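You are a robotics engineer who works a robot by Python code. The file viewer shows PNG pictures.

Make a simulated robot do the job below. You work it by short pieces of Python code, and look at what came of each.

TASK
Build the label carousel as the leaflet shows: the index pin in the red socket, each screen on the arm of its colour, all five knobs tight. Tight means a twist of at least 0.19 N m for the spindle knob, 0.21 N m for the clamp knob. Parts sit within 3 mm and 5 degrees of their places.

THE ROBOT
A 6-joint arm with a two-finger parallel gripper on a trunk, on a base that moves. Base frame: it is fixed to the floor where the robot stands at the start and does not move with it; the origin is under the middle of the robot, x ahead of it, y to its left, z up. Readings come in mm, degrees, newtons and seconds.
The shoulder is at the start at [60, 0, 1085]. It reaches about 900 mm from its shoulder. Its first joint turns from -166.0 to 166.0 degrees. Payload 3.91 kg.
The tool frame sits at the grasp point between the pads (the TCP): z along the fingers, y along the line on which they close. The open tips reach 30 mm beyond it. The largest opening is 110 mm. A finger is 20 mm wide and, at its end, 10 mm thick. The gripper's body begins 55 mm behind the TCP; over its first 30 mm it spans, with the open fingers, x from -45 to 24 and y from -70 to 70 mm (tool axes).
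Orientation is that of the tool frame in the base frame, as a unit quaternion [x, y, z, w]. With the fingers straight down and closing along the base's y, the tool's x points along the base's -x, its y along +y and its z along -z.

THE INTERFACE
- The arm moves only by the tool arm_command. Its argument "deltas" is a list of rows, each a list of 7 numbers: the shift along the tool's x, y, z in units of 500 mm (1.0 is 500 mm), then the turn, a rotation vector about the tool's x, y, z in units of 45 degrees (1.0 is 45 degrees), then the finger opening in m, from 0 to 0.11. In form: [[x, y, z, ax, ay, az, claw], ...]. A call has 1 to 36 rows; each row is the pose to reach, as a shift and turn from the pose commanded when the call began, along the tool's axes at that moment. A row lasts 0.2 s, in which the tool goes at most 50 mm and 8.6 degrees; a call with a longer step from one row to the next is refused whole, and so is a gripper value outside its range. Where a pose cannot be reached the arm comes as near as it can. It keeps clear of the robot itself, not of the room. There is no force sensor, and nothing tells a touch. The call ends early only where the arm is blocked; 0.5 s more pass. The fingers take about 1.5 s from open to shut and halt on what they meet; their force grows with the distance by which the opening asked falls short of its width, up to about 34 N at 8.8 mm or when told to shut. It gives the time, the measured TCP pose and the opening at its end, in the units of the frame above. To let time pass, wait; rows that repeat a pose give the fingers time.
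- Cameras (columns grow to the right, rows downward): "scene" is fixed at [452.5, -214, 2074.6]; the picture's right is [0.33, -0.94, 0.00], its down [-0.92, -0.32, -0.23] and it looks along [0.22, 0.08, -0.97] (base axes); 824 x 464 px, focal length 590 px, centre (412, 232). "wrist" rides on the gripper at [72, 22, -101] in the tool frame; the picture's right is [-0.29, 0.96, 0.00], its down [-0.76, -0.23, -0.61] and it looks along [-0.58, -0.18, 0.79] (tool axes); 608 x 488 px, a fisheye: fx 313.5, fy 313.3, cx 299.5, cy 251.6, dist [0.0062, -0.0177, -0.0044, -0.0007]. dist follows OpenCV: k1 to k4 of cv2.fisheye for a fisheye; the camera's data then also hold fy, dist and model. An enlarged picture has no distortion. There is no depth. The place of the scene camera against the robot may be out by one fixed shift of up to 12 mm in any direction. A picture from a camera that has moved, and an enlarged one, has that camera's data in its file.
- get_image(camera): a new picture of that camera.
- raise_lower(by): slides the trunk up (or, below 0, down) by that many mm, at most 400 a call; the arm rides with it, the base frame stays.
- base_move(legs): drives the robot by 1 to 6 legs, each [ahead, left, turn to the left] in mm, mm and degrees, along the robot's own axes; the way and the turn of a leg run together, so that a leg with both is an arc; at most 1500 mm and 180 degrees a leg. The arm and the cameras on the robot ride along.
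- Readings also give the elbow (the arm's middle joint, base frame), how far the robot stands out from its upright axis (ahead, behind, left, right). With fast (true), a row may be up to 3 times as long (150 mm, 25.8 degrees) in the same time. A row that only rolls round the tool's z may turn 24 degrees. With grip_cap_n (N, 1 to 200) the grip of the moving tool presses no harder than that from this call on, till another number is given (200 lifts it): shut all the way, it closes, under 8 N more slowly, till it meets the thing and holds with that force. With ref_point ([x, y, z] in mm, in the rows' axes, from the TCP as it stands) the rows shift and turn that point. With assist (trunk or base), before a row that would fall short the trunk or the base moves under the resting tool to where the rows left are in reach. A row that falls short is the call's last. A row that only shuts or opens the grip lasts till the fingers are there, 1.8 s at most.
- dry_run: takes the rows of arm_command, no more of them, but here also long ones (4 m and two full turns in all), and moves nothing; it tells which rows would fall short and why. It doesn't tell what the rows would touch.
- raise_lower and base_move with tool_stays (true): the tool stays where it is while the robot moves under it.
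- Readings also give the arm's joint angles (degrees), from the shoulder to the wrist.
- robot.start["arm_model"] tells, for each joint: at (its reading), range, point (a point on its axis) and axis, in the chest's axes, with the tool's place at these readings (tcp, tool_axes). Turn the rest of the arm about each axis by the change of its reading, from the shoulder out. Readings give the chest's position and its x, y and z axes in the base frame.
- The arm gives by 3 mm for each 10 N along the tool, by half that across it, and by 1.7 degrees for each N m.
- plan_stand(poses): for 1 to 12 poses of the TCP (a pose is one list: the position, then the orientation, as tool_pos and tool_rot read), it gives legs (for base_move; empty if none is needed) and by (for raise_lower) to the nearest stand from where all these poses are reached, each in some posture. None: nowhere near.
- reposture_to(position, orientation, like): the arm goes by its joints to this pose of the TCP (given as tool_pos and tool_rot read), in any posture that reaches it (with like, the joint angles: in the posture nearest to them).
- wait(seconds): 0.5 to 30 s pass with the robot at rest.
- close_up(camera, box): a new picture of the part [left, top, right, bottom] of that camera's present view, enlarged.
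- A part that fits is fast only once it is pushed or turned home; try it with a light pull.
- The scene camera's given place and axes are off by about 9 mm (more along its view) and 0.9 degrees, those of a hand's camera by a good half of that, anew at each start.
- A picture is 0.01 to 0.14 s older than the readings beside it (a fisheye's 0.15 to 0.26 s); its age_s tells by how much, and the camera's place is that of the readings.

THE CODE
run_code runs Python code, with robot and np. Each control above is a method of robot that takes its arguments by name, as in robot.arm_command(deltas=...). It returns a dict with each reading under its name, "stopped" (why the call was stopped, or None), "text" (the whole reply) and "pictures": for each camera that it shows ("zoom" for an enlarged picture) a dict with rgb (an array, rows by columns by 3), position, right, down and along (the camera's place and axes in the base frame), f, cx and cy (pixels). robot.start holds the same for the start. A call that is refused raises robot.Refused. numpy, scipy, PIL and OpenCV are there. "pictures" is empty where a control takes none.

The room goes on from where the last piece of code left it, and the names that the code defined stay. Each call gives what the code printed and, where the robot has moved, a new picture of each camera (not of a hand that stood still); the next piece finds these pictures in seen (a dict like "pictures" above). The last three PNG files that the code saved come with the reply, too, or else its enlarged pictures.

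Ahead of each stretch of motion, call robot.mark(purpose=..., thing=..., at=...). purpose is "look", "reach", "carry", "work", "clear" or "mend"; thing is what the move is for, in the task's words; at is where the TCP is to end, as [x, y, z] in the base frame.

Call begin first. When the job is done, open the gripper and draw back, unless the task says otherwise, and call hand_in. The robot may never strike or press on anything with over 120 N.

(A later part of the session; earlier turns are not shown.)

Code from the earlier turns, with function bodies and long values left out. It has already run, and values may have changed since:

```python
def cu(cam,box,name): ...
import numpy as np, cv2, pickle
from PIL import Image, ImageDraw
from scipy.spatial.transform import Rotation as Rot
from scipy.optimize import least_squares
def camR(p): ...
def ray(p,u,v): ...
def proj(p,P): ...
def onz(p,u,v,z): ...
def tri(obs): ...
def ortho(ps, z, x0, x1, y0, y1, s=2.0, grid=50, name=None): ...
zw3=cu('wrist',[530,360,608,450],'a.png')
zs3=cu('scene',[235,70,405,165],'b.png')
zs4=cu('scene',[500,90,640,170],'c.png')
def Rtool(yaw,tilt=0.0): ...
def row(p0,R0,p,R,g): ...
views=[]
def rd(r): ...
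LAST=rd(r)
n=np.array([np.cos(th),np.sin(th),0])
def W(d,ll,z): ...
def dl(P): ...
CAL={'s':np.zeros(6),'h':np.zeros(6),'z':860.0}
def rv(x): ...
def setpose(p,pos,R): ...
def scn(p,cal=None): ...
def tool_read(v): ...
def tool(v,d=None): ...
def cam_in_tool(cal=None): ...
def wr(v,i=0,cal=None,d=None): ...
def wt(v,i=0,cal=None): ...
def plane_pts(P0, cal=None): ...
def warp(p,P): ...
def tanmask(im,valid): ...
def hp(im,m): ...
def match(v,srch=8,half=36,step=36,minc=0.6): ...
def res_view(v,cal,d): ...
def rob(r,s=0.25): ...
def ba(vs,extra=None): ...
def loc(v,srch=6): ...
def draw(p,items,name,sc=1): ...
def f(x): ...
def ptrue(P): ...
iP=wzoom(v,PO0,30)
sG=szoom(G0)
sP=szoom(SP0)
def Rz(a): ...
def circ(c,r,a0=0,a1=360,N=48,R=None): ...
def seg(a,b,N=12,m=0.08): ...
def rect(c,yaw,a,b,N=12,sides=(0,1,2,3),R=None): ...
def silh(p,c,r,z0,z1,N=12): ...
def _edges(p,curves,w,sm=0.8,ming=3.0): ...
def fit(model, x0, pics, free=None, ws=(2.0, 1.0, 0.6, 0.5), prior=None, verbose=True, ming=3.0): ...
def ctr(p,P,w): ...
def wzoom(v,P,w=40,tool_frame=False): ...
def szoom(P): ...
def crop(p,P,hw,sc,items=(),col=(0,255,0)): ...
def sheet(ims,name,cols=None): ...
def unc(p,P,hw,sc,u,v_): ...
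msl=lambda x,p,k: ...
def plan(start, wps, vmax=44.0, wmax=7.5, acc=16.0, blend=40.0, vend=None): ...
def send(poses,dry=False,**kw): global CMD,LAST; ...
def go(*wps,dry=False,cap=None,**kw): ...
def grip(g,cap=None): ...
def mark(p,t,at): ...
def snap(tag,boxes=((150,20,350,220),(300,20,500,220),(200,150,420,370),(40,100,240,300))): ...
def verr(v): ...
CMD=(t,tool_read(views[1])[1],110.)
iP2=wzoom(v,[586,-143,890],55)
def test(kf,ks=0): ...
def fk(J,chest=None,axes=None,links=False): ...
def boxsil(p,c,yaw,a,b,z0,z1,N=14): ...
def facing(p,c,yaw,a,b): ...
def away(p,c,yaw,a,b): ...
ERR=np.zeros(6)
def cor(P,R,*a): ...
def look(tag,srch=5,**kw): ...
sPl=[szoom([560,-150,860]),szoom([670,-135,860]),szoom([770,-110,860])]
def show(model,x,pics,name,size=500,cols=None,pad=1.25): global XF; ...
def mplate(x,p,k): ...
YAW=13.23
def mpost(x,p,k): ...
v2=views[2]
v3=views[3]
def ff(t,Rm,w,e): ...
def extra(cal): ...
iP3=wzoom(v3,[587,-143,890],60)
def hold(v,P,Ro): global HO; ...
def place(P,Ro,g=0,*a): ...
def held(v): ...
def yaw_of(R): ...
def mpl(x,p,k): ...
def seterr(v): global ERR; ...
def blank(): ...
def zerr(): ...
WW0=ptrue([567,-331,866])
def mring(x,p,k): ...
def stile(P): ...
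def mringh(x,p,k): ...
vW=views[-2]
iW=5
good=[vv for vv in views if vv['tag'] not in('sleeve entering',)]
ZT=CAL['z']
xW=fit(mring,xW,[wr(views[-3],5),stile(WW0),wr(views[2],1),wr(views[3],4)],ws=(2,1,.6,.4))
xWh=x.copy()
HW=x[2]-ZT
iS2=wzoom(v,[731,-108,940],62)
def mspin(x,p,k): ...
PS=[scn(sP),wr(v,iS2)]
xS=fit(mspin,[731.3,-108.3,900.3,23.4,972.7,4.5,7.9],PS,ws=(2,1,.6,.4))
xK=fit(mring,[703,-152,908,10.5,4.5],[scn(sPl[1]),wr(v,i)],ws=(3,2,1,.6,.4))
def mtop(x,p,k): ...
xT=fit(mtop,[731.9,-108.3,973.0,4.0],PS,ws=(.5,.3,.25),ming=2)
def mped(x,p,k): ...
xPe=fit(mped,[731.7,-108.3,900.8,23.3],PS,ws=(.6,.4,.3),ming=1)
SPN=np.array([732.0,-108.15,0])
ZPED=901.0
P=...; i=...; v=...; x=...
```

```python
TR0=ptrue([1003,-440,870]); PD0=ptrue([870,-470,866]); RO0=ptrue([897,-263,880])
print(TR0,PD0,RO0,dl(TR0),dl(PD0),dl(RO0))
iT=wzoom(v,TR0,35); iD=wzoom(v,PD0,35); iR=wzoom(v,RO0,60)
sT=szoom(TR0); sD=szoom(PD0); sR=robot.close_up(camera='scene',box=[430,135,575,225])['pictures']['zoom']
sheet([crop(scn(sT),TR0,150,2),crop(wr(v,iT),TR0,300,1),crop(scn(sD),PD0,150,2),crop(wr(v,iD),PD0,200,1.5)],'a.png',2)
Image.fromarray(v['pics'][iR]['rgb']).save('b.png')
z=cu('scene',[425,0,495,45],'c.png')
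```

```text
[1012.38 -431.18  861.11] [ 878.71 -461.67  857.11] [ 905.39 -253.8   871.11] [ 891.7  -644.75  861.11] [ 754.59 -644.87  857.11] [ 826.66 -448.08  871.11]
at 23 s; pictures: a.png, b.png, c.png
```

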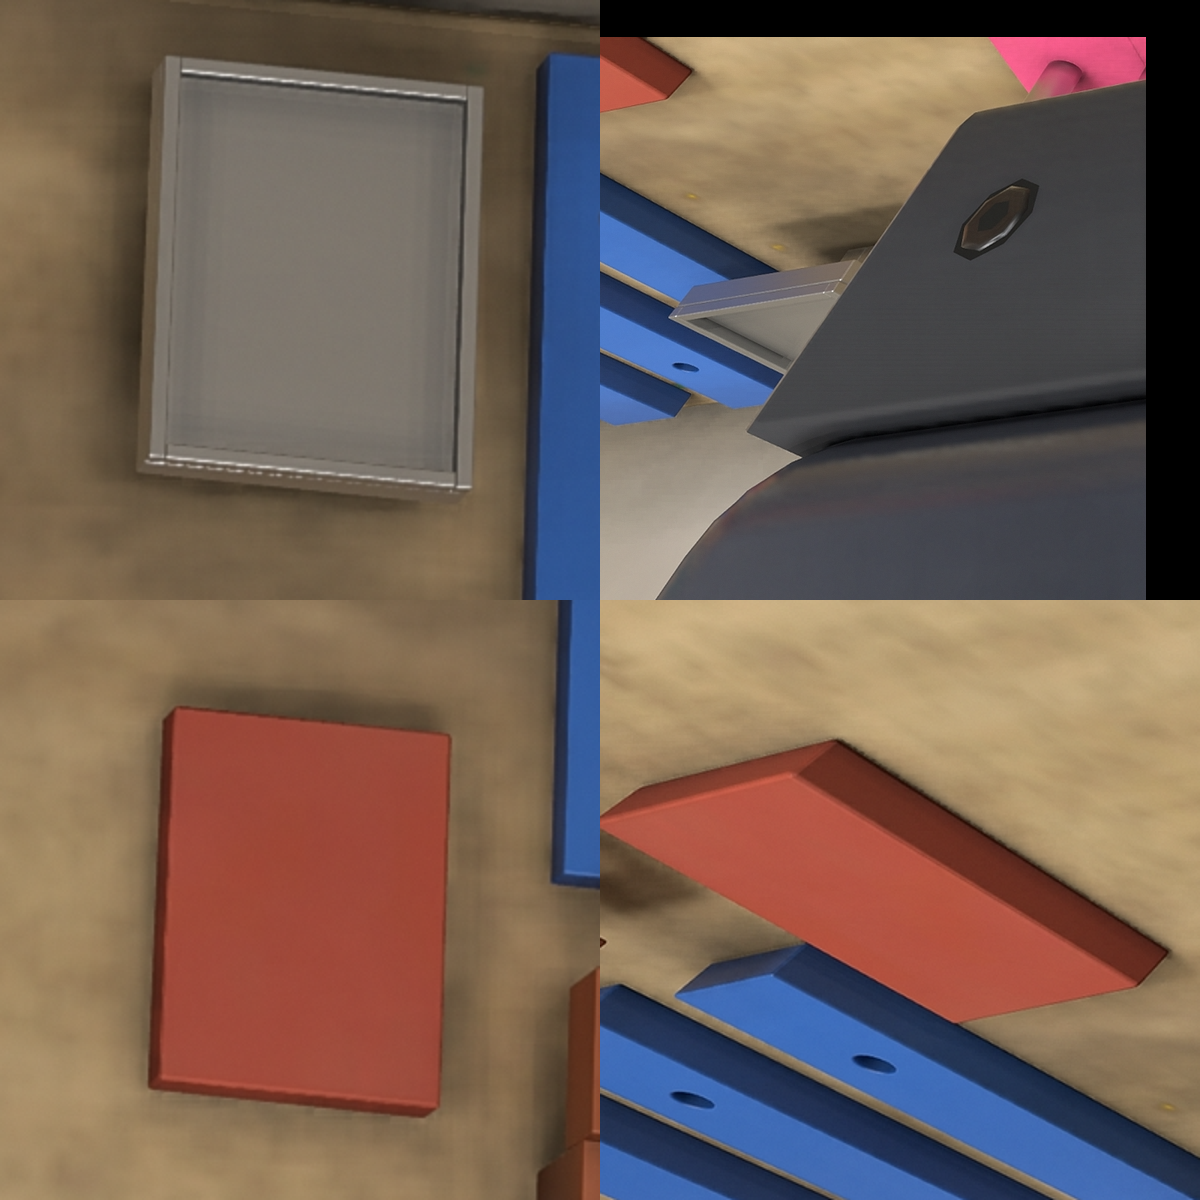

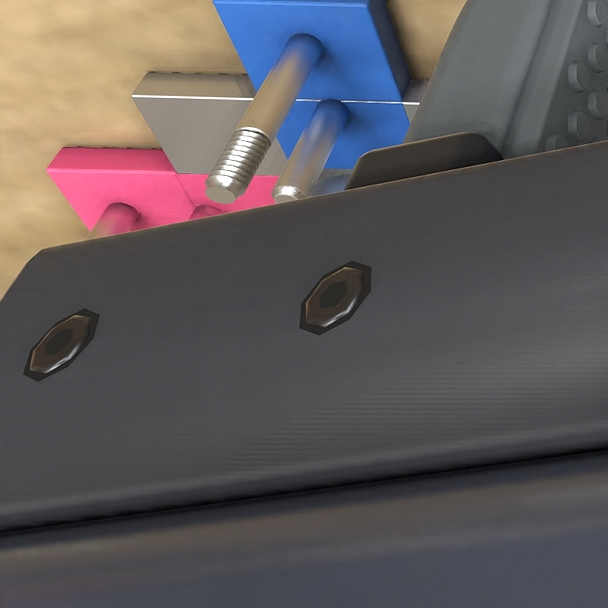

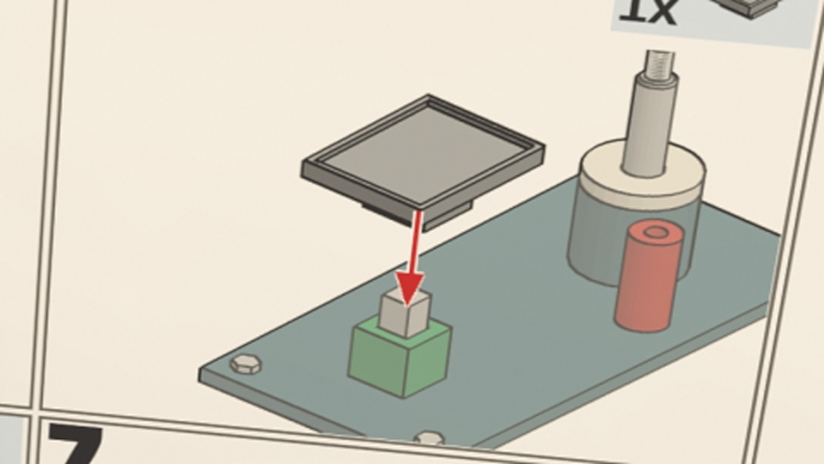

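```python
a=wr(v,iT); b=scn(sT)
c,e=tri([unc(a,TR0,300,1,670-600,317),unc(b,TR0,150,2,470,489)]); print('tray corner',c,e,c[2]-ZT)
zt=c[2]
C=[onz(*unc(b,TR0,150,2,*q),zt) for q in((166,56),(484,87),(470,489),(147,459))]; print(dl(np.array(C)))
a2=wr(v,iD); b2=scn(sD)
for q1,q2 in(((795,773),(149,1085)),((1138,987),(177,707)),((955,1022),(451,734))):
    c,e=tri([unc(a2,PD0,200,1.5,q1[0]-600,q1[1]-600),unc(b2,PD0,150,2,q2[0],q2[1]-600)]); print('pad',dl(c),e,c[2]-ZT)
c,e=tri([unc(a2,PD0,200,1.5,773-600,974-600),unc(b2,PD0,150,2,561,873-600)]); print('blue bar',dl(c),e,c[2]-ZT)
print('bar at tray',dl(onz(*unc(b,TR0,150,2,542,300),c[2])))
print('table back',dl(onz(scn(zs4),307,247,ZT)),dl(onz(scn(zs3),68,163,ZT)))
for nm,q1,q2 in(('ledge top',(251,236),(372,76)),('ledge bottom',(256,251),(358,61)),('paper',(302,224),(350,89)),('5/9',(294,21),(451,235))):
    p=dict(views[0]); p['pics']=[views[0]['pics'][0],zw3]
    c,e=tri([(scn(zs3),*q1),(wr(p,1),*q2)]); print(nm,dl(c),e)
    if nm=='ledge top': zl=c[2]
print('ledge right',dl(onz(scn(zs4),301,319,zl)))
print('spindle',dl(SPN)); blank()
```

```text
tray corner [ 979.53 -465.6   879.78] [0.08 0.08] 28.673420799055407
[[ 928.55 -613.4   879.78]
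 [ 929.1  -670.82  879.78]
 [ 851.97 -671.07  879.78]
 [ 851.03 -613.6   879.78]]
pad [ 717.68 -618.52  860.31] [0.64 0.64] 9.196158771585488
pad [ 787.59 -620.32  859.7 ] [0.2 0.2] 8.59351195941656
pad [ 787.78 -669.32  859.79] [0.16 0.16] 8.679462608766244
blue bar [ 764.59 -689.9   859.17] [0.02 0.02] 8.064437567179652
bar at tray [ 897.83 -689.13  859.17]
table back [ 954.81 -551.01  851.11] [947.92 129.26 851.11]
ledge top [ 801.85  -38.86 1128.14] [0.77 0.77]
ledge bottom [ 801.56  -38.09 1115.86] [0.83 0.83]
paper [ 805.99  -58.33 1134.3 ] [0.2 0.2]
5/9 [ 837.6   -67.58 1223.19] [0.32 0.32]
ledge right [ 804.97 -494.94 1128.14]
spindle [ 689.85 -267.64    0.  ]
at 23 s; pictures: a.png
```

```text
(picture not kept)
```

```python
TRc=W(890.2,-642.2,879.8)
for tl,off in((0,0),(0,12),(0,20),(4,0),(6,0),(8,0)):
    R=Rtool(13.5,tl); tip=TRc-[0,0,13]-off*n
    for dz in(0,50):
        print(tl,off,dz,robot.dry_run(deltas=[row(CMD[0],CMD[1],tip-R[:,2]*30+[0,0,dz],R,70)])['text'])
def ik(P,R,J0=None):
    J0=np.array(J0 if J0 is not None else LAST['joint angles'],float); idx=[0,1,3,4,5,6]
    ch=np.array(LAST['chest position']); ax=LAST['chest axes']
    def f(y):
        J=J0.copy(); J[idx]=y; p,r=fk(J,ch,ax); return np.r_[p-P,200*Rot.from_matrix(r@R.T).as_rotvec()]
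    o=least_squares(f,J0[idx]); J=J0.copy(); J[idx]=o.x; return J,np.linalg.norm(o.fun)
for tl in(0,6,8):
    R=Rtool(13.5,tl); print(ik(TRc-[0,0,13]-R[:,2]*30,R), ik(np.array([589,-142,903])-R[:,2]*30,R))
blank()
```

```text
0 0 0 would fall short: row 1 (row 1: joint 3 at its end (1 is at the shoulder); short by 13.0 mm and 0.0 degrees; no clear posture reaches the last pose from here; it does with the base 100.0 mm ahead and 0.0 to the left; it does with the tool turned by [7.0, -29.0, 0.0] degrees about the base axes; with assist the robot looks for a place from which the rows are in reach)
0 0 50 would fall short: row 1 (row 1: joint 3 at its end (1 is at the shoulder); short by 17.0 mm and 0.0 degrees; no clear posture reaches the last pose from here; it does with the base 100.0 mm ahead and 0.0 to the left; it does with the tool turned by [7.0, -29.0, 0.0] degrees about the base axes; with assist the robot looks for a place from which the rows are in reach)
0 12 0 every row is in reach
0 12 50 would fall short: row 1 (row 1: joint 3 at its end (1 is at the shoulder); short by 4.0 mm and 0.0 degrees; the last pose is in reach with the trunk moved by 50.0 mm; with assist the robot looks for a place from which the rows are in reach)
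0 20 0 every row is in reach
0 20 50 every row is in reach
4 0 0 every row is in reach
4 0 50 every row is in reach
6 0 0 every row is in reach
6 0 50 every row is in reach
8 0 0 every row is in reach
8 0 50 every row is in reach
(array([ 14.39,  93.41,   0.  ,  -9.83,   0.06,  95.62, -27.7 ]), np.float64(3.841328712166283)) (array([-22.95,  23.92,   0.  , 121.1 ,   0.07,  34.94,   9.59]), np.float64(9.474131946711227e-11))
(array([ 15.35,  81.65,   0.  ,  14.83,   2.99,  78.26, -29.13]), np.float64(6.994497604159964e-13)) (array([-23.84,  21.66,   0.  , 125.39,  -2.32,  27.03,  12.55]), np.float64(2.296476333511756e-13))
(array([ 15.68,  79.34,   0.  ,  19.81,   4.09,  73.87, -29.88]), np.float64(3.2492694875780773e-13)) (array([-24.17,  21.03,   0.  , 126.82,  -3.56,  24.29,  14.02]), np.float64(1.583288286408368e-13))
at 23 s; pictures: scene, wrist, a.png
```

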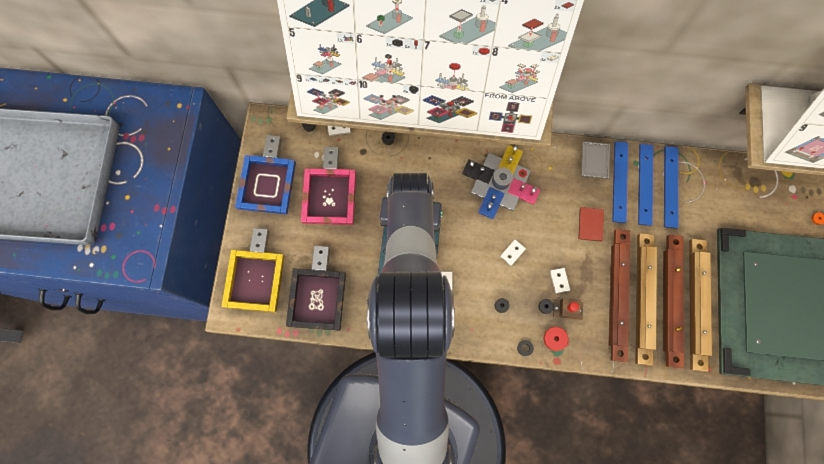

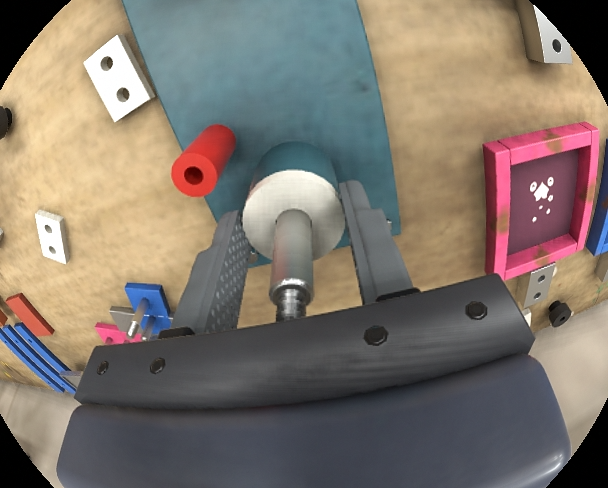

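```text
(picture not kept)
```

```python
mark('clear','white washer',CMD[0]+[0,0,85])
grip(60)
R=Rtool(13.5,8); Pg=TRc-[0,0,13]-R[:,2]*30
mark('reach','platen tray',Pg)
ERR[:3]=[0,0,-2]
go((CMD[0]+[0,0,100],CMD[1],64),(W(715,-560,1015),Rtool(13.5,4),74),(W(800,-640,990),R,74),cor(Pg-R[:,2]*42,R,74),blend=50)
v=look('above tray',srch=8); i=wzoom(v,TRc,110)
def mtray(x,p,k):
    c=x[:3]; return rect(c,x[3],x[4],x[5],N=20,sides=away(p,XF[:3],XF[3],XF[4],XF[5]))+rect(c,x[3],x[4]-x[6],x[5]-x[6],N=20,sides=facing(p,XF[:3],XF[3],XF[4]-40,XF[5]-40))
Image.fromarray(v['pics'][i]['rgb']).save('a.png')
z=cu('scene',[500,120,680,260],'b.png')
```

```text
rows 1 t 24.3 pos [731.1, -107.0, 930.1] err [ 0.3 -1.  -1.2] rot err [-0.25 -0.19  0.06] gap 60.1 J [-19.9, 39.3, 0.0, 93.3, -0.1, 47.2, 6.7]
rows 16 t 28.6 pos [1001.7, -433.0, 939.8] err [ 1.1 -1.6 -0.3] rot err [0.2  0.16 0.2 ] gap 74.0 J [16.0, 75.3, 0.0, 20.3, 4.3, 77.6, -30.1]
loc (78, np.float64(0.08949346402579295), array([-3.04,  0.04, -0.96,  0.01,  0.  ,  0.05]))
ERR [-1.8  -1.41 -0.56  0.17  0.15  0.16]
at 29 s; pictures: scene, wrist, a.png, b.png
```

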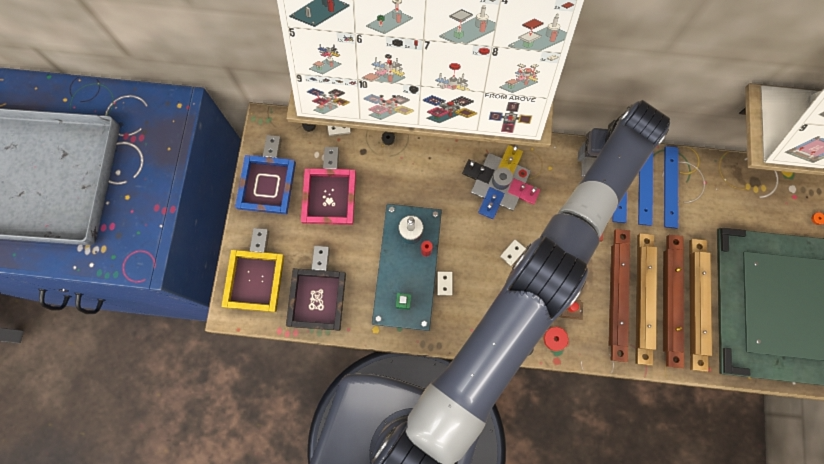

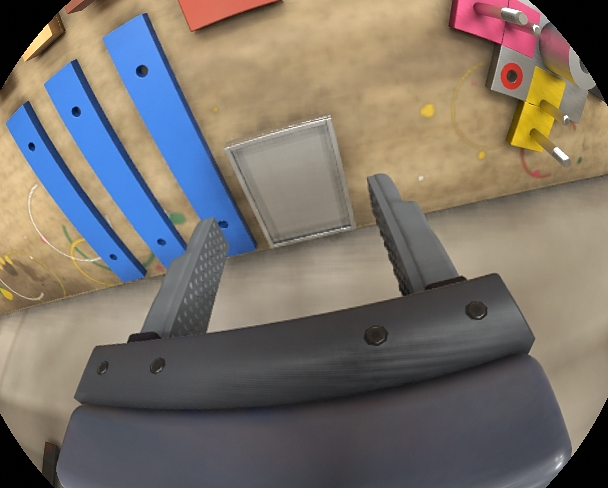

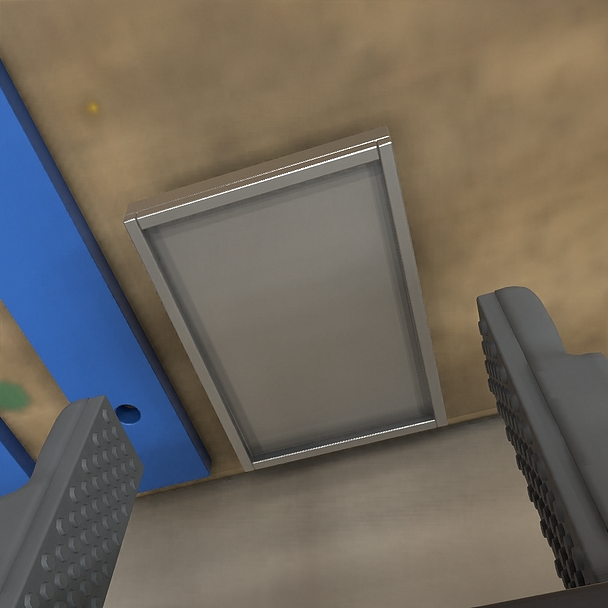

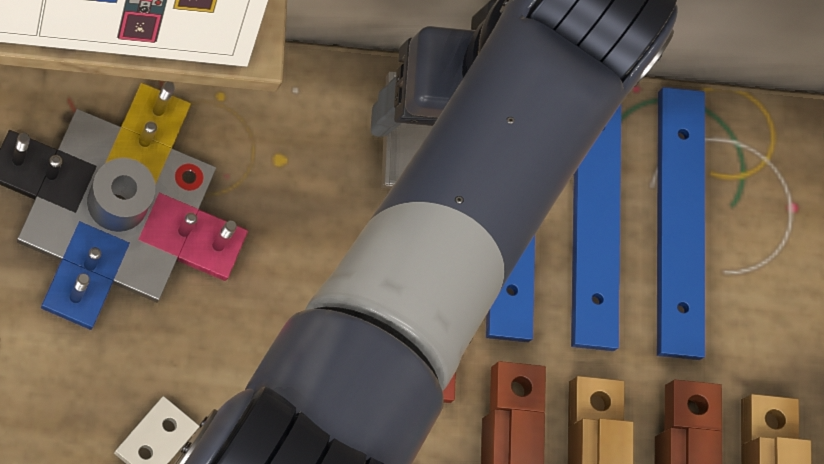

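```python
vT=v; iT=i
iR2=wzoom(v,RO0+[0,0,10],100); iD2=wzoom(v,PD0+[20,0,0],80)
def mtray(x,p,k):
    c=x[:3]; return rect(c,x[3],x[4],x[5],N=20,sides=away(p,XF[:3],XF[3],XF[4],XF[5]))+rect(c,x[3],x[4]-x[6],x[5]-x[6],N=20,sides=(1,2,3) if k==0 else (1,3))
PT=[wr(v,iT),scn(sT)]
xTr=fit(mtray,[*TRc,13.5,38.7,28.7,3],PT,ws=(2,1,.6,.4)); show(mtray,xTr,PT,'a.png',650,pad=1.15)
Image.fromarray(v['pics'][iR2]['rgb']).save('b.png')
```

```text
fit [1013.45 -429.46  873.13   13.28   38.73   29.87    2.84] med 0.035 n 184 sd [0.11 0.03 0.2  0.07 0.05 0.08 0.08]
at 29 s; pictures: a.png, b.png
```

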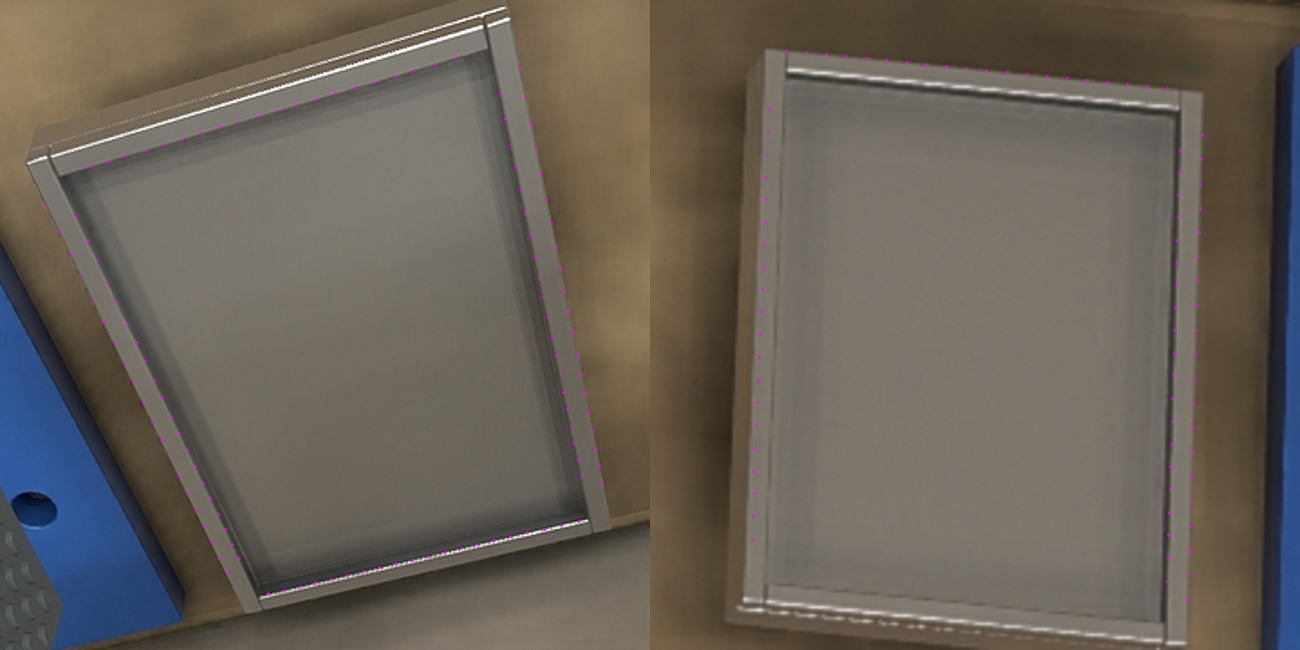

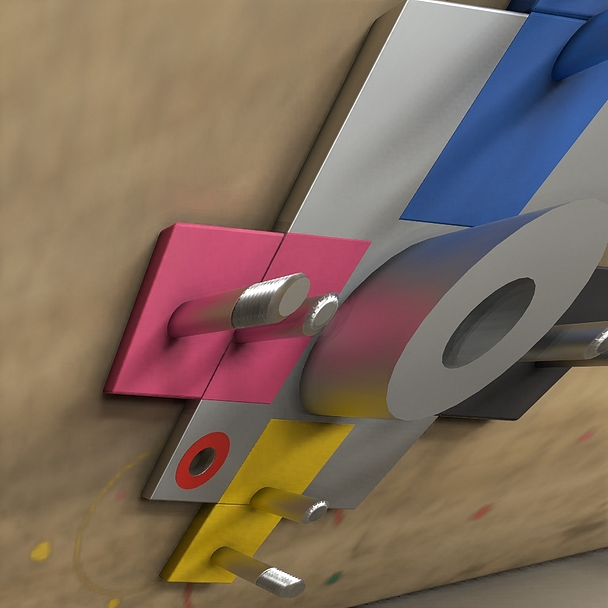

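```python
def mtr2(x,p,k):
    c=x[:3]
    if k==0: return rect(c,x[3],x[4],x[5],N=20,sides=(1,3))+rect(c,x[3],x[4]-.3,x[5],N=20,sides=(2,))+rect(c,x[3],x[4],x[5],N=20,sides=(0,))
    if k==1: return rect(c,x[3],x[4],x[5],N=20,sides=(0,1,3))+rect(c,x[3],x[4]-.3,x[5],N=20,sides=(2,))
C=np.array([onz(*unc(scn(sT),TR0,150,2,*q),879.8) for q in((166,56),(484,87),(470,489),(147,459))])
xs=fit(lambda x,p,k:mtr2(x,p,1),[*C.mean(0),13.4,38.7,28.7],[scn(sT)],free=[0,1,3,4,5],ws=(.6,.4))
pw=wr(v,iT); cw=[(124,222),(390,141),(446,424),(245,472)]
sg=[(-1,-1),(-1,1),(1,1),(1,-1)]
o=least_squares(lambda x:np.concatenate([proj(pw,x[:3]+Rz(x[3])@[s[0]*xs[4],s[1]*xs[5],0])-q for s,q in zip(sg,cw)]),xs[:4]); print(o.x,o.fun)
xw=fit(mtr2,np.r_[o.x,xs[4:]],[pw],free=[0,1,2,3],ws=(.5,.3)); show(mtr2,xw,[pw],'a.png',650,pad=1.15)
print(tri([unc(wr(views[-2],iT_:=len(views[-2]['pics'])-3),TR0,300,1,70,317),(pw,124,222)]))
print(v['d'],len(v['obs']))
```

```text
fit [1010.31 -429.23  879.8    13.24   38.77   28.63] med 0.019 n 80 sd [0.04 0.04 0.09 0.03 0.04]
[1011.27 -429.18  878.68   13.26] [-0.61 -0.47 -0.06  0.65  0.4   0.42  0.49 -0.74]
fit [1010.4  -429.19  879.75   13.3    38.77   28.63] med 0.038 n 80 sd [0.09 0.06 0.15 0.12]
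(array([ 979.67, -465.59,  879.78]), array([0.03, 0.03]))
[-3.04  0.04 -0.96  0.01  0.    0.05] 78
at 29 s; pictures: a.png
```

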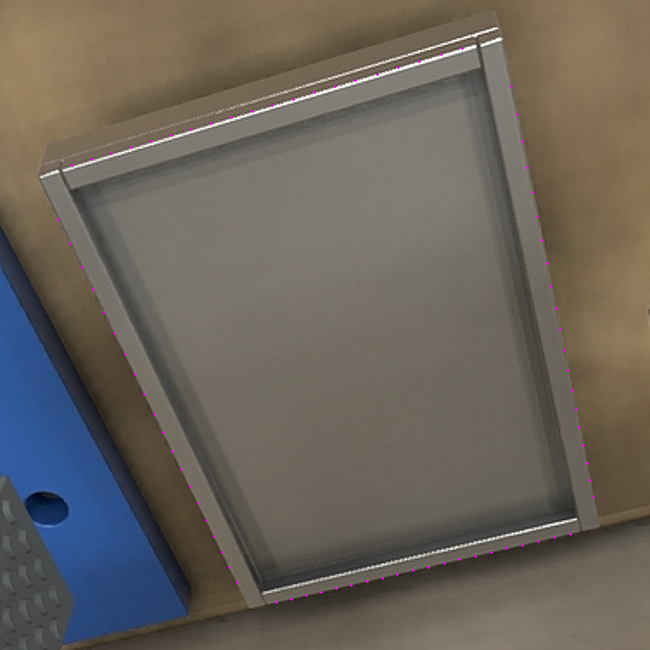

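```python
xTr=xw.copy(); R=Rtool(13.27,8); Pg=xTr[:3]-[0,0,13]-R[:,2]*30
go(cor(Pg-R[:,2]*15,R,70),cor(Pg,R,70,14))
grip(0,cap=30)
v=look('tray gripped',srch=6); i=wzoom(v,xTr[:3],130)
def mtr3(x,p,k):
    c=x[:3]; R=Rz(x[3])@rv([0,x[6],0]); T=lambda q: c+R@np.array(q,float); a,b=x[4],x[5]
    return [seg(T([-a+.3,-b,0]),T([-a+.3,b,0]),20),seg(T([a,-b,0]),T([a,b,0]),20),seg(T([-a,b,0]),T([-16,b,0]),10),seg(T([-a,-b,0]),T([-16,-b,0]),10),seg(T([18,-b,0]),T([a,-b,0]),8)]
x=fit(mtr3,np.r_[xTr,0],[wr(v,i)],free=[0,1,3],ws=(1.5,.8,.4,.3)); show(mtr3,x,[wr(v,i)],'a.png',650,pad=1.15)
x2=fit(mtr3,x,[wr(v,i)],free=[0,1,2,3,6],ws=(.4,.3))
```

```text
rows 4 t 29.8 pos [1009.9, -430.9, 896.3] err [ 1.8 -2.2 -0.7] rot err [0.2  0.4  0.08] gap 69.6 J [15.6, 80.3, 0.0, 17.4, 4.2, 75.6, -29.5]
rows 1 t 30.6 pos [1009.6, -431.4, 896.4] err [ 1.5 -2.7 -0.6] rot err [-0.22  0.12 -0.07] gap 57.5 J [15.6, 79.8, 0.0, 18.5, 4.0, 74.5, -29.5]
loc (70, np.float64(0.07685005988597027), array([-3.88,  1.41, -0.84,  0.02, -0.02,  0.06]))
ERR [-2.96 -1.02 -0.02 -0.04 -0.06  0.04]
fit [1009.99 -428.25  879.75   13.2    38.77   28.63    0.  ] med 0.049 n 68 sd [0.05 0.06 0.11]
fit [1009.99 -428.28  879.69   13.15   38.77   28.63    0.18] med 0.033 n 68 sd [0.13 0.07 0.17 0.12 0.13]
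at 31 s; pictures: scene, wrist, a.png
```

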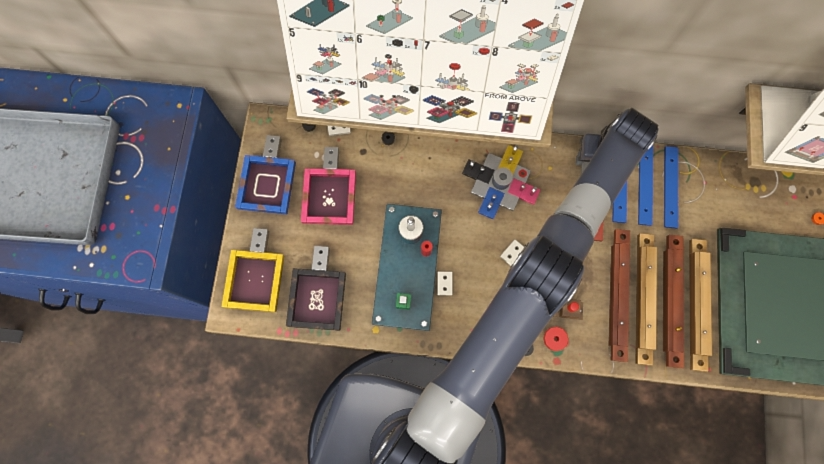

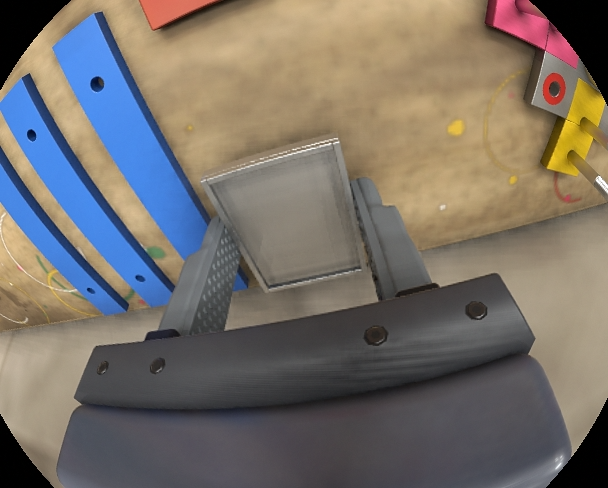

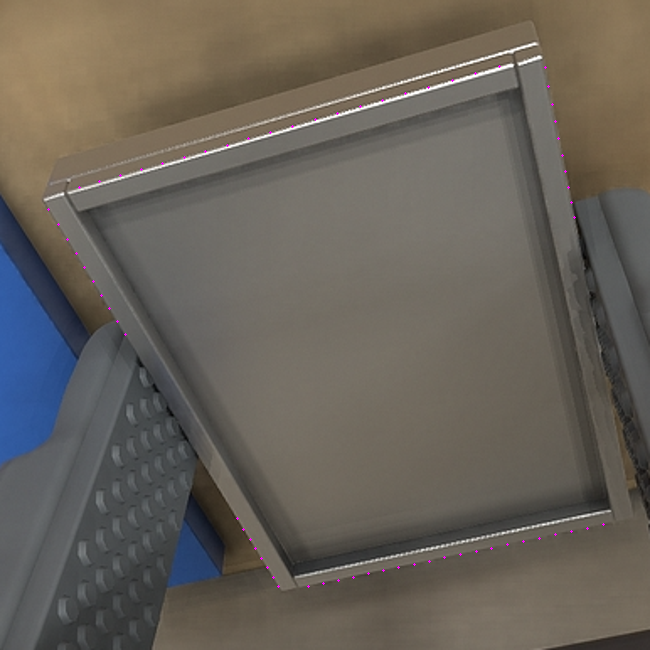

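```python
hold(v,x[:3],Rz(x[3])); xTh=x.copy(); HT=x[2]-ZT
PPo=[wr(v2,iP2),wr(views[1],iP),scn(sG),wr(v3,iP3)]
xP=fit(mpost,[588.5,-142.3,904.2,YAW,6.78,6.0],PPo,free=[0,1,2,4,5],ws=(1.5,1,.6,.4))
vd=[q for q in views if q['tag']=='sleeve down'][0]
def mpt(x,p,k): return rect(x[:3],YAW,x[3],x[3],sides=(0,1,3))+boxsil(p,x[:3],YAW,x[3]-.1,x[3]-.1,x[2]-15,x[2]-2)
y=fit(mpt,[*xP[:3],6.7],[wr(vd,len(vd['pics'])-1)],free=[0,1,3],ws=(1,.6,.4)); show(mpt,y,[wr(vd,len(vd['pics'])-1)],'a.png',400,pad=1.5)
print(Rz(YAW).T@(SPN-xP[:3]))
PPOST=np.array([xP[0],xP[1],xP[2]])
ERR[:3]=[0.8,-1.8,0]
w=place(PPOST+[0,0,HT+4],Rz(YAW)); print(w[0])
mark('carry','platen tray',w[0]-[0,0,21])
R=CMD[1]
go((CMD[0]+[0,0,35]-8*n,R,0),(W(790,-610,985),R,0),(W(620,-440,990),w[1],0),(w[0]+[0,-10,28],w[1],0),(w[0]+[0,0,8],w[1],0),w+(8,),blend=45)
v=look('tray over post'); P,Ro=held(v); i=wzoom(v,P-[0,0,8],140)
x=fit(mtr3,[*P,yaw_of(Ro),*xTh[4:6],0],[wr(v,i)],free=[0,1,2,3,6],ws=(1,.6,.3)); print(P-PPOST-[0,0,HT],yaw_of(Ro),x[:3]-P)
Image.fromarray(v['pics'][i]['rgb']).save('b.png')
```

```text
held at [-2.53  0.35 17.79]
fit [ 588.44 -141.84  904.19   13.23    6.77    6.11] med 0.049 n 189 sd [0.04 0.06 0.06 0.02 0.05]
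fit [ 588.2  -141.75  904.19    6.8 ] med 0.025 n 63 sd [0.08 0.04 0.03]
[ 147.46   -0.06 -904.19]
[ 582.83 -141.54  954.09]
rows 17 t 35.0 pos [583.4, -142.4, 954.8] err [ 0.6 -0.9  0.7] rot err [-0.27  0.17 -0.16] gap 57.5 J [-24.5, 16.6, 0.0, 126.0, -3.2, 29.3, 14.1]
loc (358, np.float64(0.12538899383208957), array([-1.47, -0.24,  0.26,  0.04, -0.04, -0.02]))
ERR [-0.13 -1.36  0.93 -0.09 -0.06 -0.11]
fit [ 587.52 -141.4   937.78   13.16   38.77   28.63    0.13] med 0.022 n 68 sd [0.16 0.08 0.21 0.14 0.15]
[-0.88  0.44  4.94] 13.148135404885666 [-0.04  0.   -0.  ]
at 35 s; pictures: scene, wrist, a.png, b.png
```

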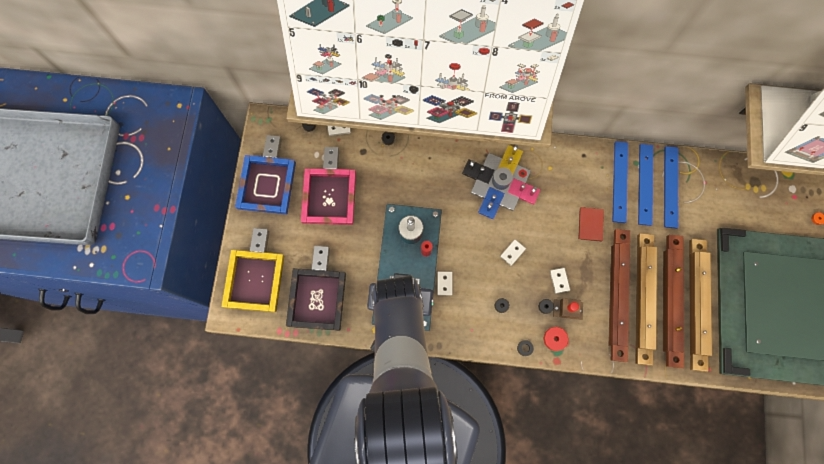

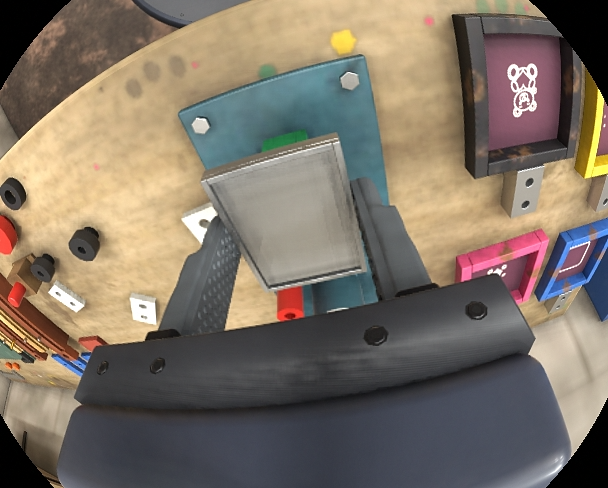

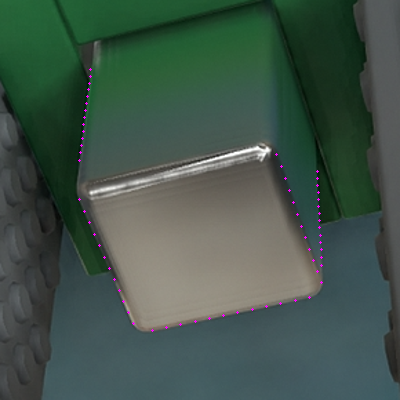

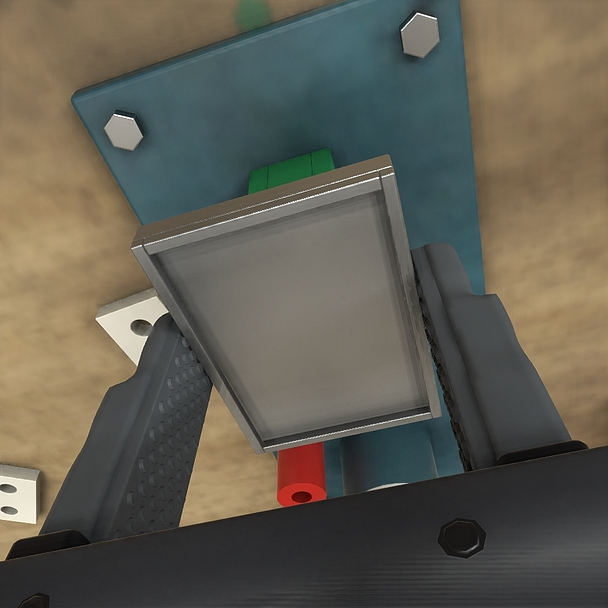

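```python
PPOST=np.array([588.35,-141.8,904.2])
go(place(PPOST+[0,0,HT+1.5],Rz(YAW),0,3),place(PPOST+[0,0,HT-5],Rz(YAW),0,4),blend=2)
v=look('tray entering'); P,Ro=held(v); i=wzoom(v,P-[0,0,8],140)
x=fit(mtr3,[*P,yaw_of(Ro),*xTh[4:6],0],[wr(v,i)],free=[0,1,2,3,6],ws=(1.5,1,.6,.3)); e=x[:3]-PPOST-[0,0,HT]; print(e,x[:3]-P)
if e[2]<-3.2 and abs(x[6])<1:
    go(place([*PPOST[:2],886.3+HT-0.3],Rz(YAW),0,8))
    v=look('tray down'); P,Ro=held(v); i=wzoom(v,P-[0,0,8],140)
    x=fit(mtr3,[*P,yaw_of(Ro),*xTh[4:6],0],[wr(v,i)],free=[0,1,2,3,6],ws=(1.5,1,.6,.3)); print(x[:3]-[0,0,HT],x[:3]-P)
Image.fromarray(v['pics'][i]['rgb']).save('a.png')
```

```text
rows 3 t 35.8 pos [584.6, -142.2, 949.7] err [ 0.9 -0.3  5.5] rot err [-0.02 -0.03 -0.04] gap 57.5 J [-24.3, 17.6, 0.0, 125.9, -3.1, 28.3, 13.8]
loc (350, np.float64(0.13479027788849862), array([ 0.04, -0.55,  0.15, -0.02,  0.09,  0.03]))
ERR [ 1.41 -1.19  6.75 -0.03 -0.09 -0.09]
fit [ 589.98 -141.6   933.6    13.15   38.77   28.63    0.13] med 0.024 n 68 sd [0.17 0.08 0.22 0.14 0.15]
[1.63 0.2  0.76] [ 0.03  0.02 -0.08]
at 36 s; pictures: scene, wrist, a.png
```

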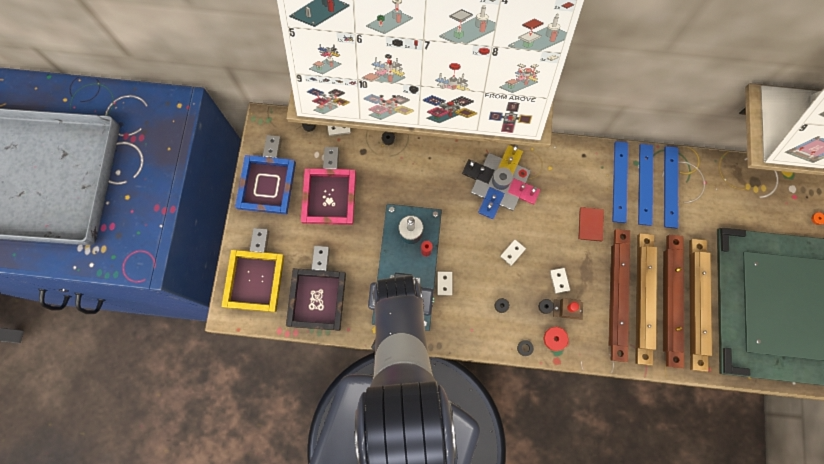

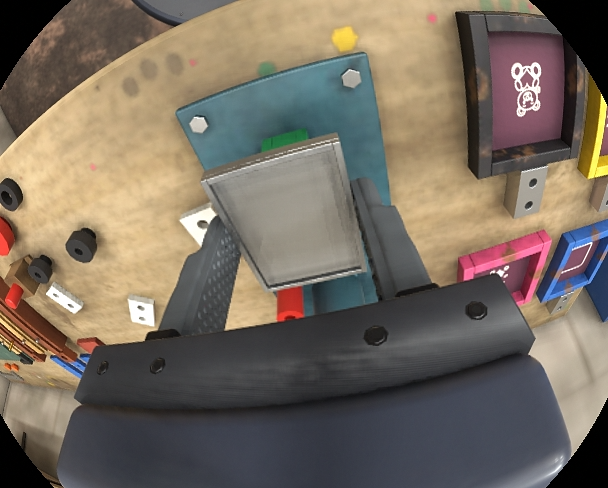

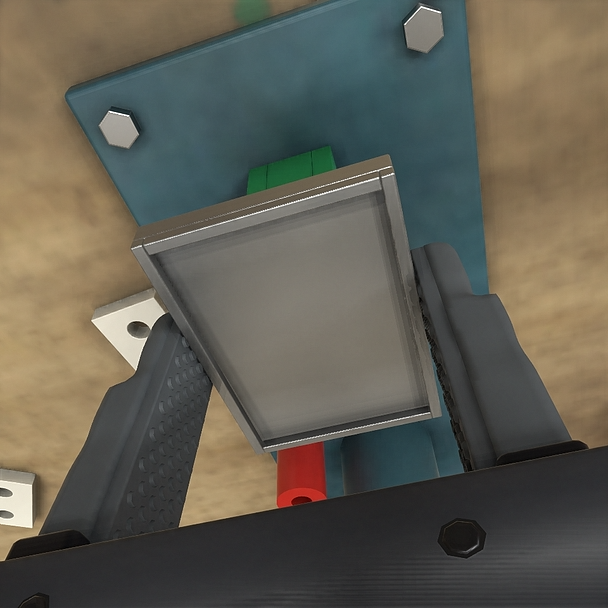

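```python
mark('mend','platen tray',CMD[0]+[-1.3,0,0])
c0=CMD[0].copy()
go((c0+[-0.3,0,5.5],CMD[1],0,4),(c0+[-1.4,-0.2,5],CMD[1],0,2),(c0+[-1.4,-0.2,2],CMD[1],0,3),blend=1)
v=look('tray entering 2'); P,Ro=held(v); e=P-PPOST-[0,0,HT]; print(e); blank()
```

```text
rows 3 t 36.7 pos [584.4, -144.0, 947.0] err [ 2.1 -1.9  0.8] rot err [-0.03  0.08 -0.04] gap 57.5 J [-24.3, 18.0, 0.0, 126.3, -3.2, 27.7, 13.9]
loc (344, np.float64(0.13364771929472852), array([-0.8 , -0.37,  1.12,  0.05, -0.01,  0.05]))
ERR [ 1.33 -1.45  2.53 -0.07 -0.07 -0.08]
[ 0.11 -0.29 -1.38]
at 37 s; pictures: scene, wrist, a.png
```

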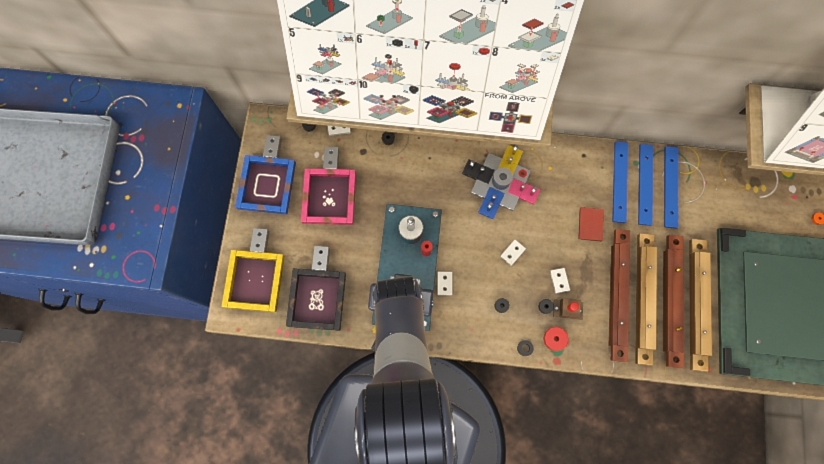

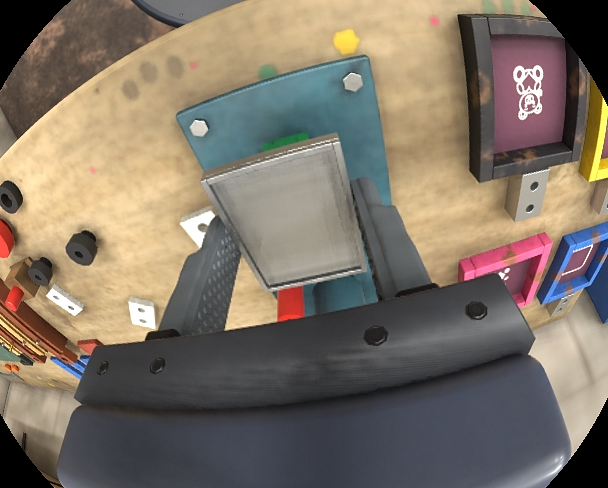

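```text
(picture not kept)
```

```python
ERR[2]=1.5
mark('carry','platen tray',CMD[0]-[0,0,16])
go(place([*PPOST[:2],886.3+HT],Rz(YAW),0,7))
v=look('tray down'); P,Ro=held(v); i=wzoom(v,P-[0,0,8],140)
x=fit(mtr3,[*P,yaw_of(Ro),*xTh[4:6],0],[wr(v,i)],free=[0,1,2,3,6],ws=(1.5,1,.6,.3)); print(x[:3]-[0,0,HT],x[:3]-P)
# pad
def mpad(x,p,k): return rect(x[:3],x[3],x[4],x[5],N=20,sides=away(p,XF[:3],XF[3],XF[4],XF[5]))+rect(x[:3],x[3],x[4]-.2,x[5]-.2,N=20,sides=facing(p,XF[:3],XF[3],XF[4],XF[5]))
vw=[q for q in views if q['tag']=='washer down'][0]
PPD=[scn(sD),wr(vw,iD),wr(vT,iD2)]
xD=fit(mpad,[*W(752.7,-644,859.8),12,35,25],PPD,ws=(2,1,.6,.4)); show(mpad,xD,PPD,'a.png',450,pad=1.1)
```

```text
rows 3 t 37.6 pos [583.9, -143.3, 934.1] err [ 1.7 -1.4  3.4] rot err [-0.01 -0.03 -0.15] gap 57.5 J [-24.5, 20.8, 0.0, 127.0, -3.8, 24.0, 14.7]
loc (302, np.float64(0.12090157089426157), array([-0.51, -0.39,  1.49, -0.12, -0.03, -0.07]))
ERR [ 0.72 -1.25  4.08 -0.09 -0.09 -0.14]
fit [ 587.72 -141.6   917.6    13.14   38.77   28.63    0.25] med 0.018 n 68 sd [0.11 0.06 0.13 0.1  0.1 ]
[ 587.72 -141.6   888.95] [-0.08  0.01  0.06]
fit [ 876.93 -460.98  860.07   13.32   34.81   25.83] med 0.077 n 192 sd [0.05 0.05 0.05 0.11 0.05 0.04]
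at 38 s; pictures: scene, wrist, a.png
```

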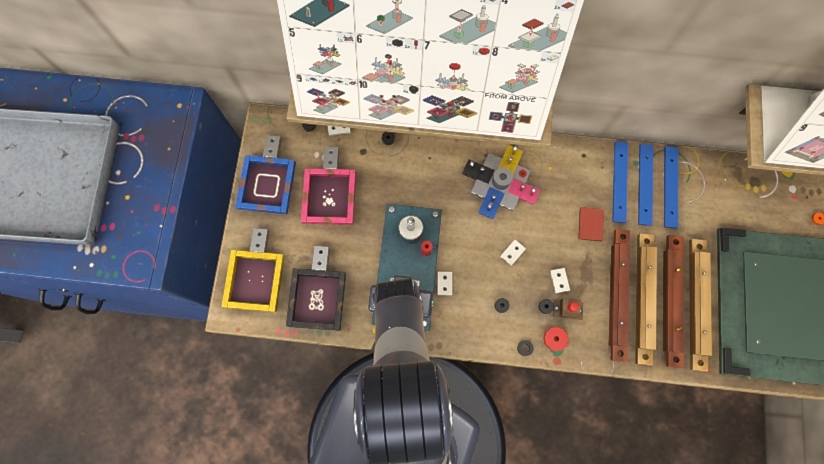

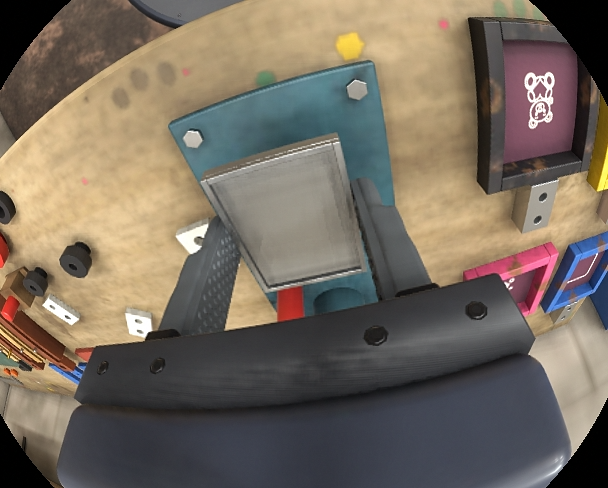

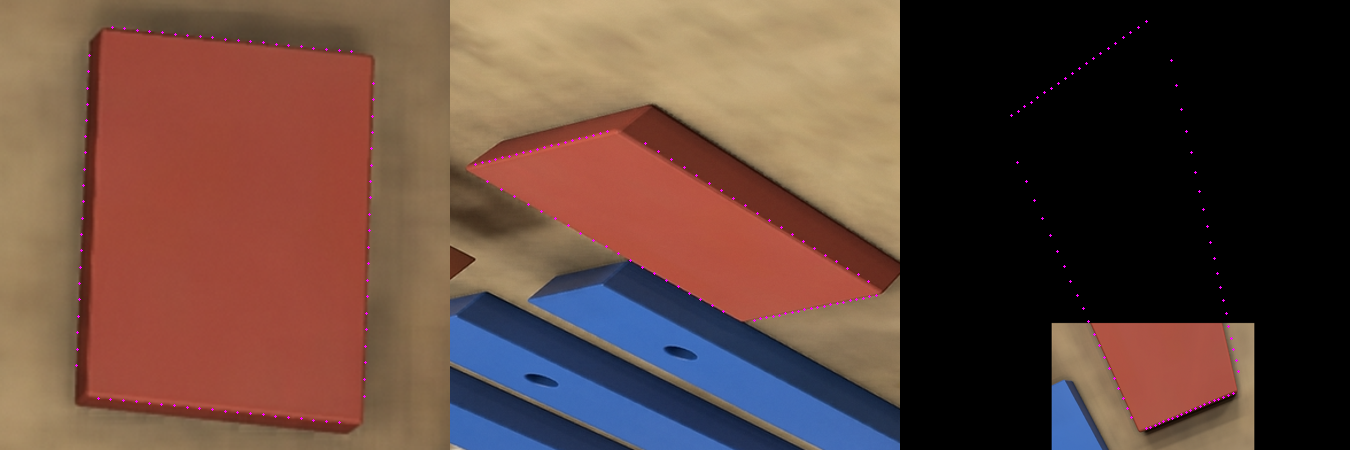

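```python
mark('work','platen tray',CMD[0]-[0,0,3])
go((CMD[0]+[0.2,0,-3.5],CMD[1],0,3))
v=look('tray pressed'); P,Ro=held(v); i=wzoom(v,P-[0,0,8],140)
x=fit(mtr3,[*P,yaw_of(Ro),*xTh[4:6],0],[wr(v,i)],free=[0,1,2,3,6],ws=(1.5,1,.6,.3)); print(x[:3]-[0,0,HT],x[:3]-P)
def mpad2(x,p,k): return rect(x[:3],x[3],x[4],x[5],N=20,sides=away(p,XF[:3],XF[3],XF[4],XF[5]))+rect(np.array([x[0],x[1],ZT]),x[3],x[4],x[5],N=20,sides=facing(p,XF[:3],XF[3],XF[4],XF[5]))
xD=fit(mpad2,[876.9,-461.3,860,13.3,34.8,25],PPD[:2],ws=(1.5,1,.6,.4)); show(mpad2,xD,PPD[:2],'a.png',450,pad=1.1)
```

```text
rows 2 t 38.1 pos [583.9, -143.3, 934.1] err [ 1.5 -1.4  6.9] rot err [-0.01 -0.03 -0.15] gap 57.5 J [-24.5, 21.0, 0.0, 126.9, -3.9, 24.0, 14.8]
loc (302, np.float64(0.11996409637833949), array([-0.73, -0.53, -0.25, -0.03, -0.12, -0.03]))
ERR [ 0.34 -1.39  5.83 -0.05 -0.17 -0.11]
fit [ 587.58 -141.73  915.87   13.13   38.77   28.63    0.04] med 0.02 n 68 sd [0.11 0.06 0.13 0.11 0.1 ]
[ 587.58 -141.73  887.23] [-0.06 -0.    0.08]
fit [ 877.28 -462.19  860.11   13.26   34.18   24.55] med 0.065 n 160 sd [0.05 0.04 0.05 0.11 0.05 0.05]
at 38 s; pictures: scene, wrist, a.png
```

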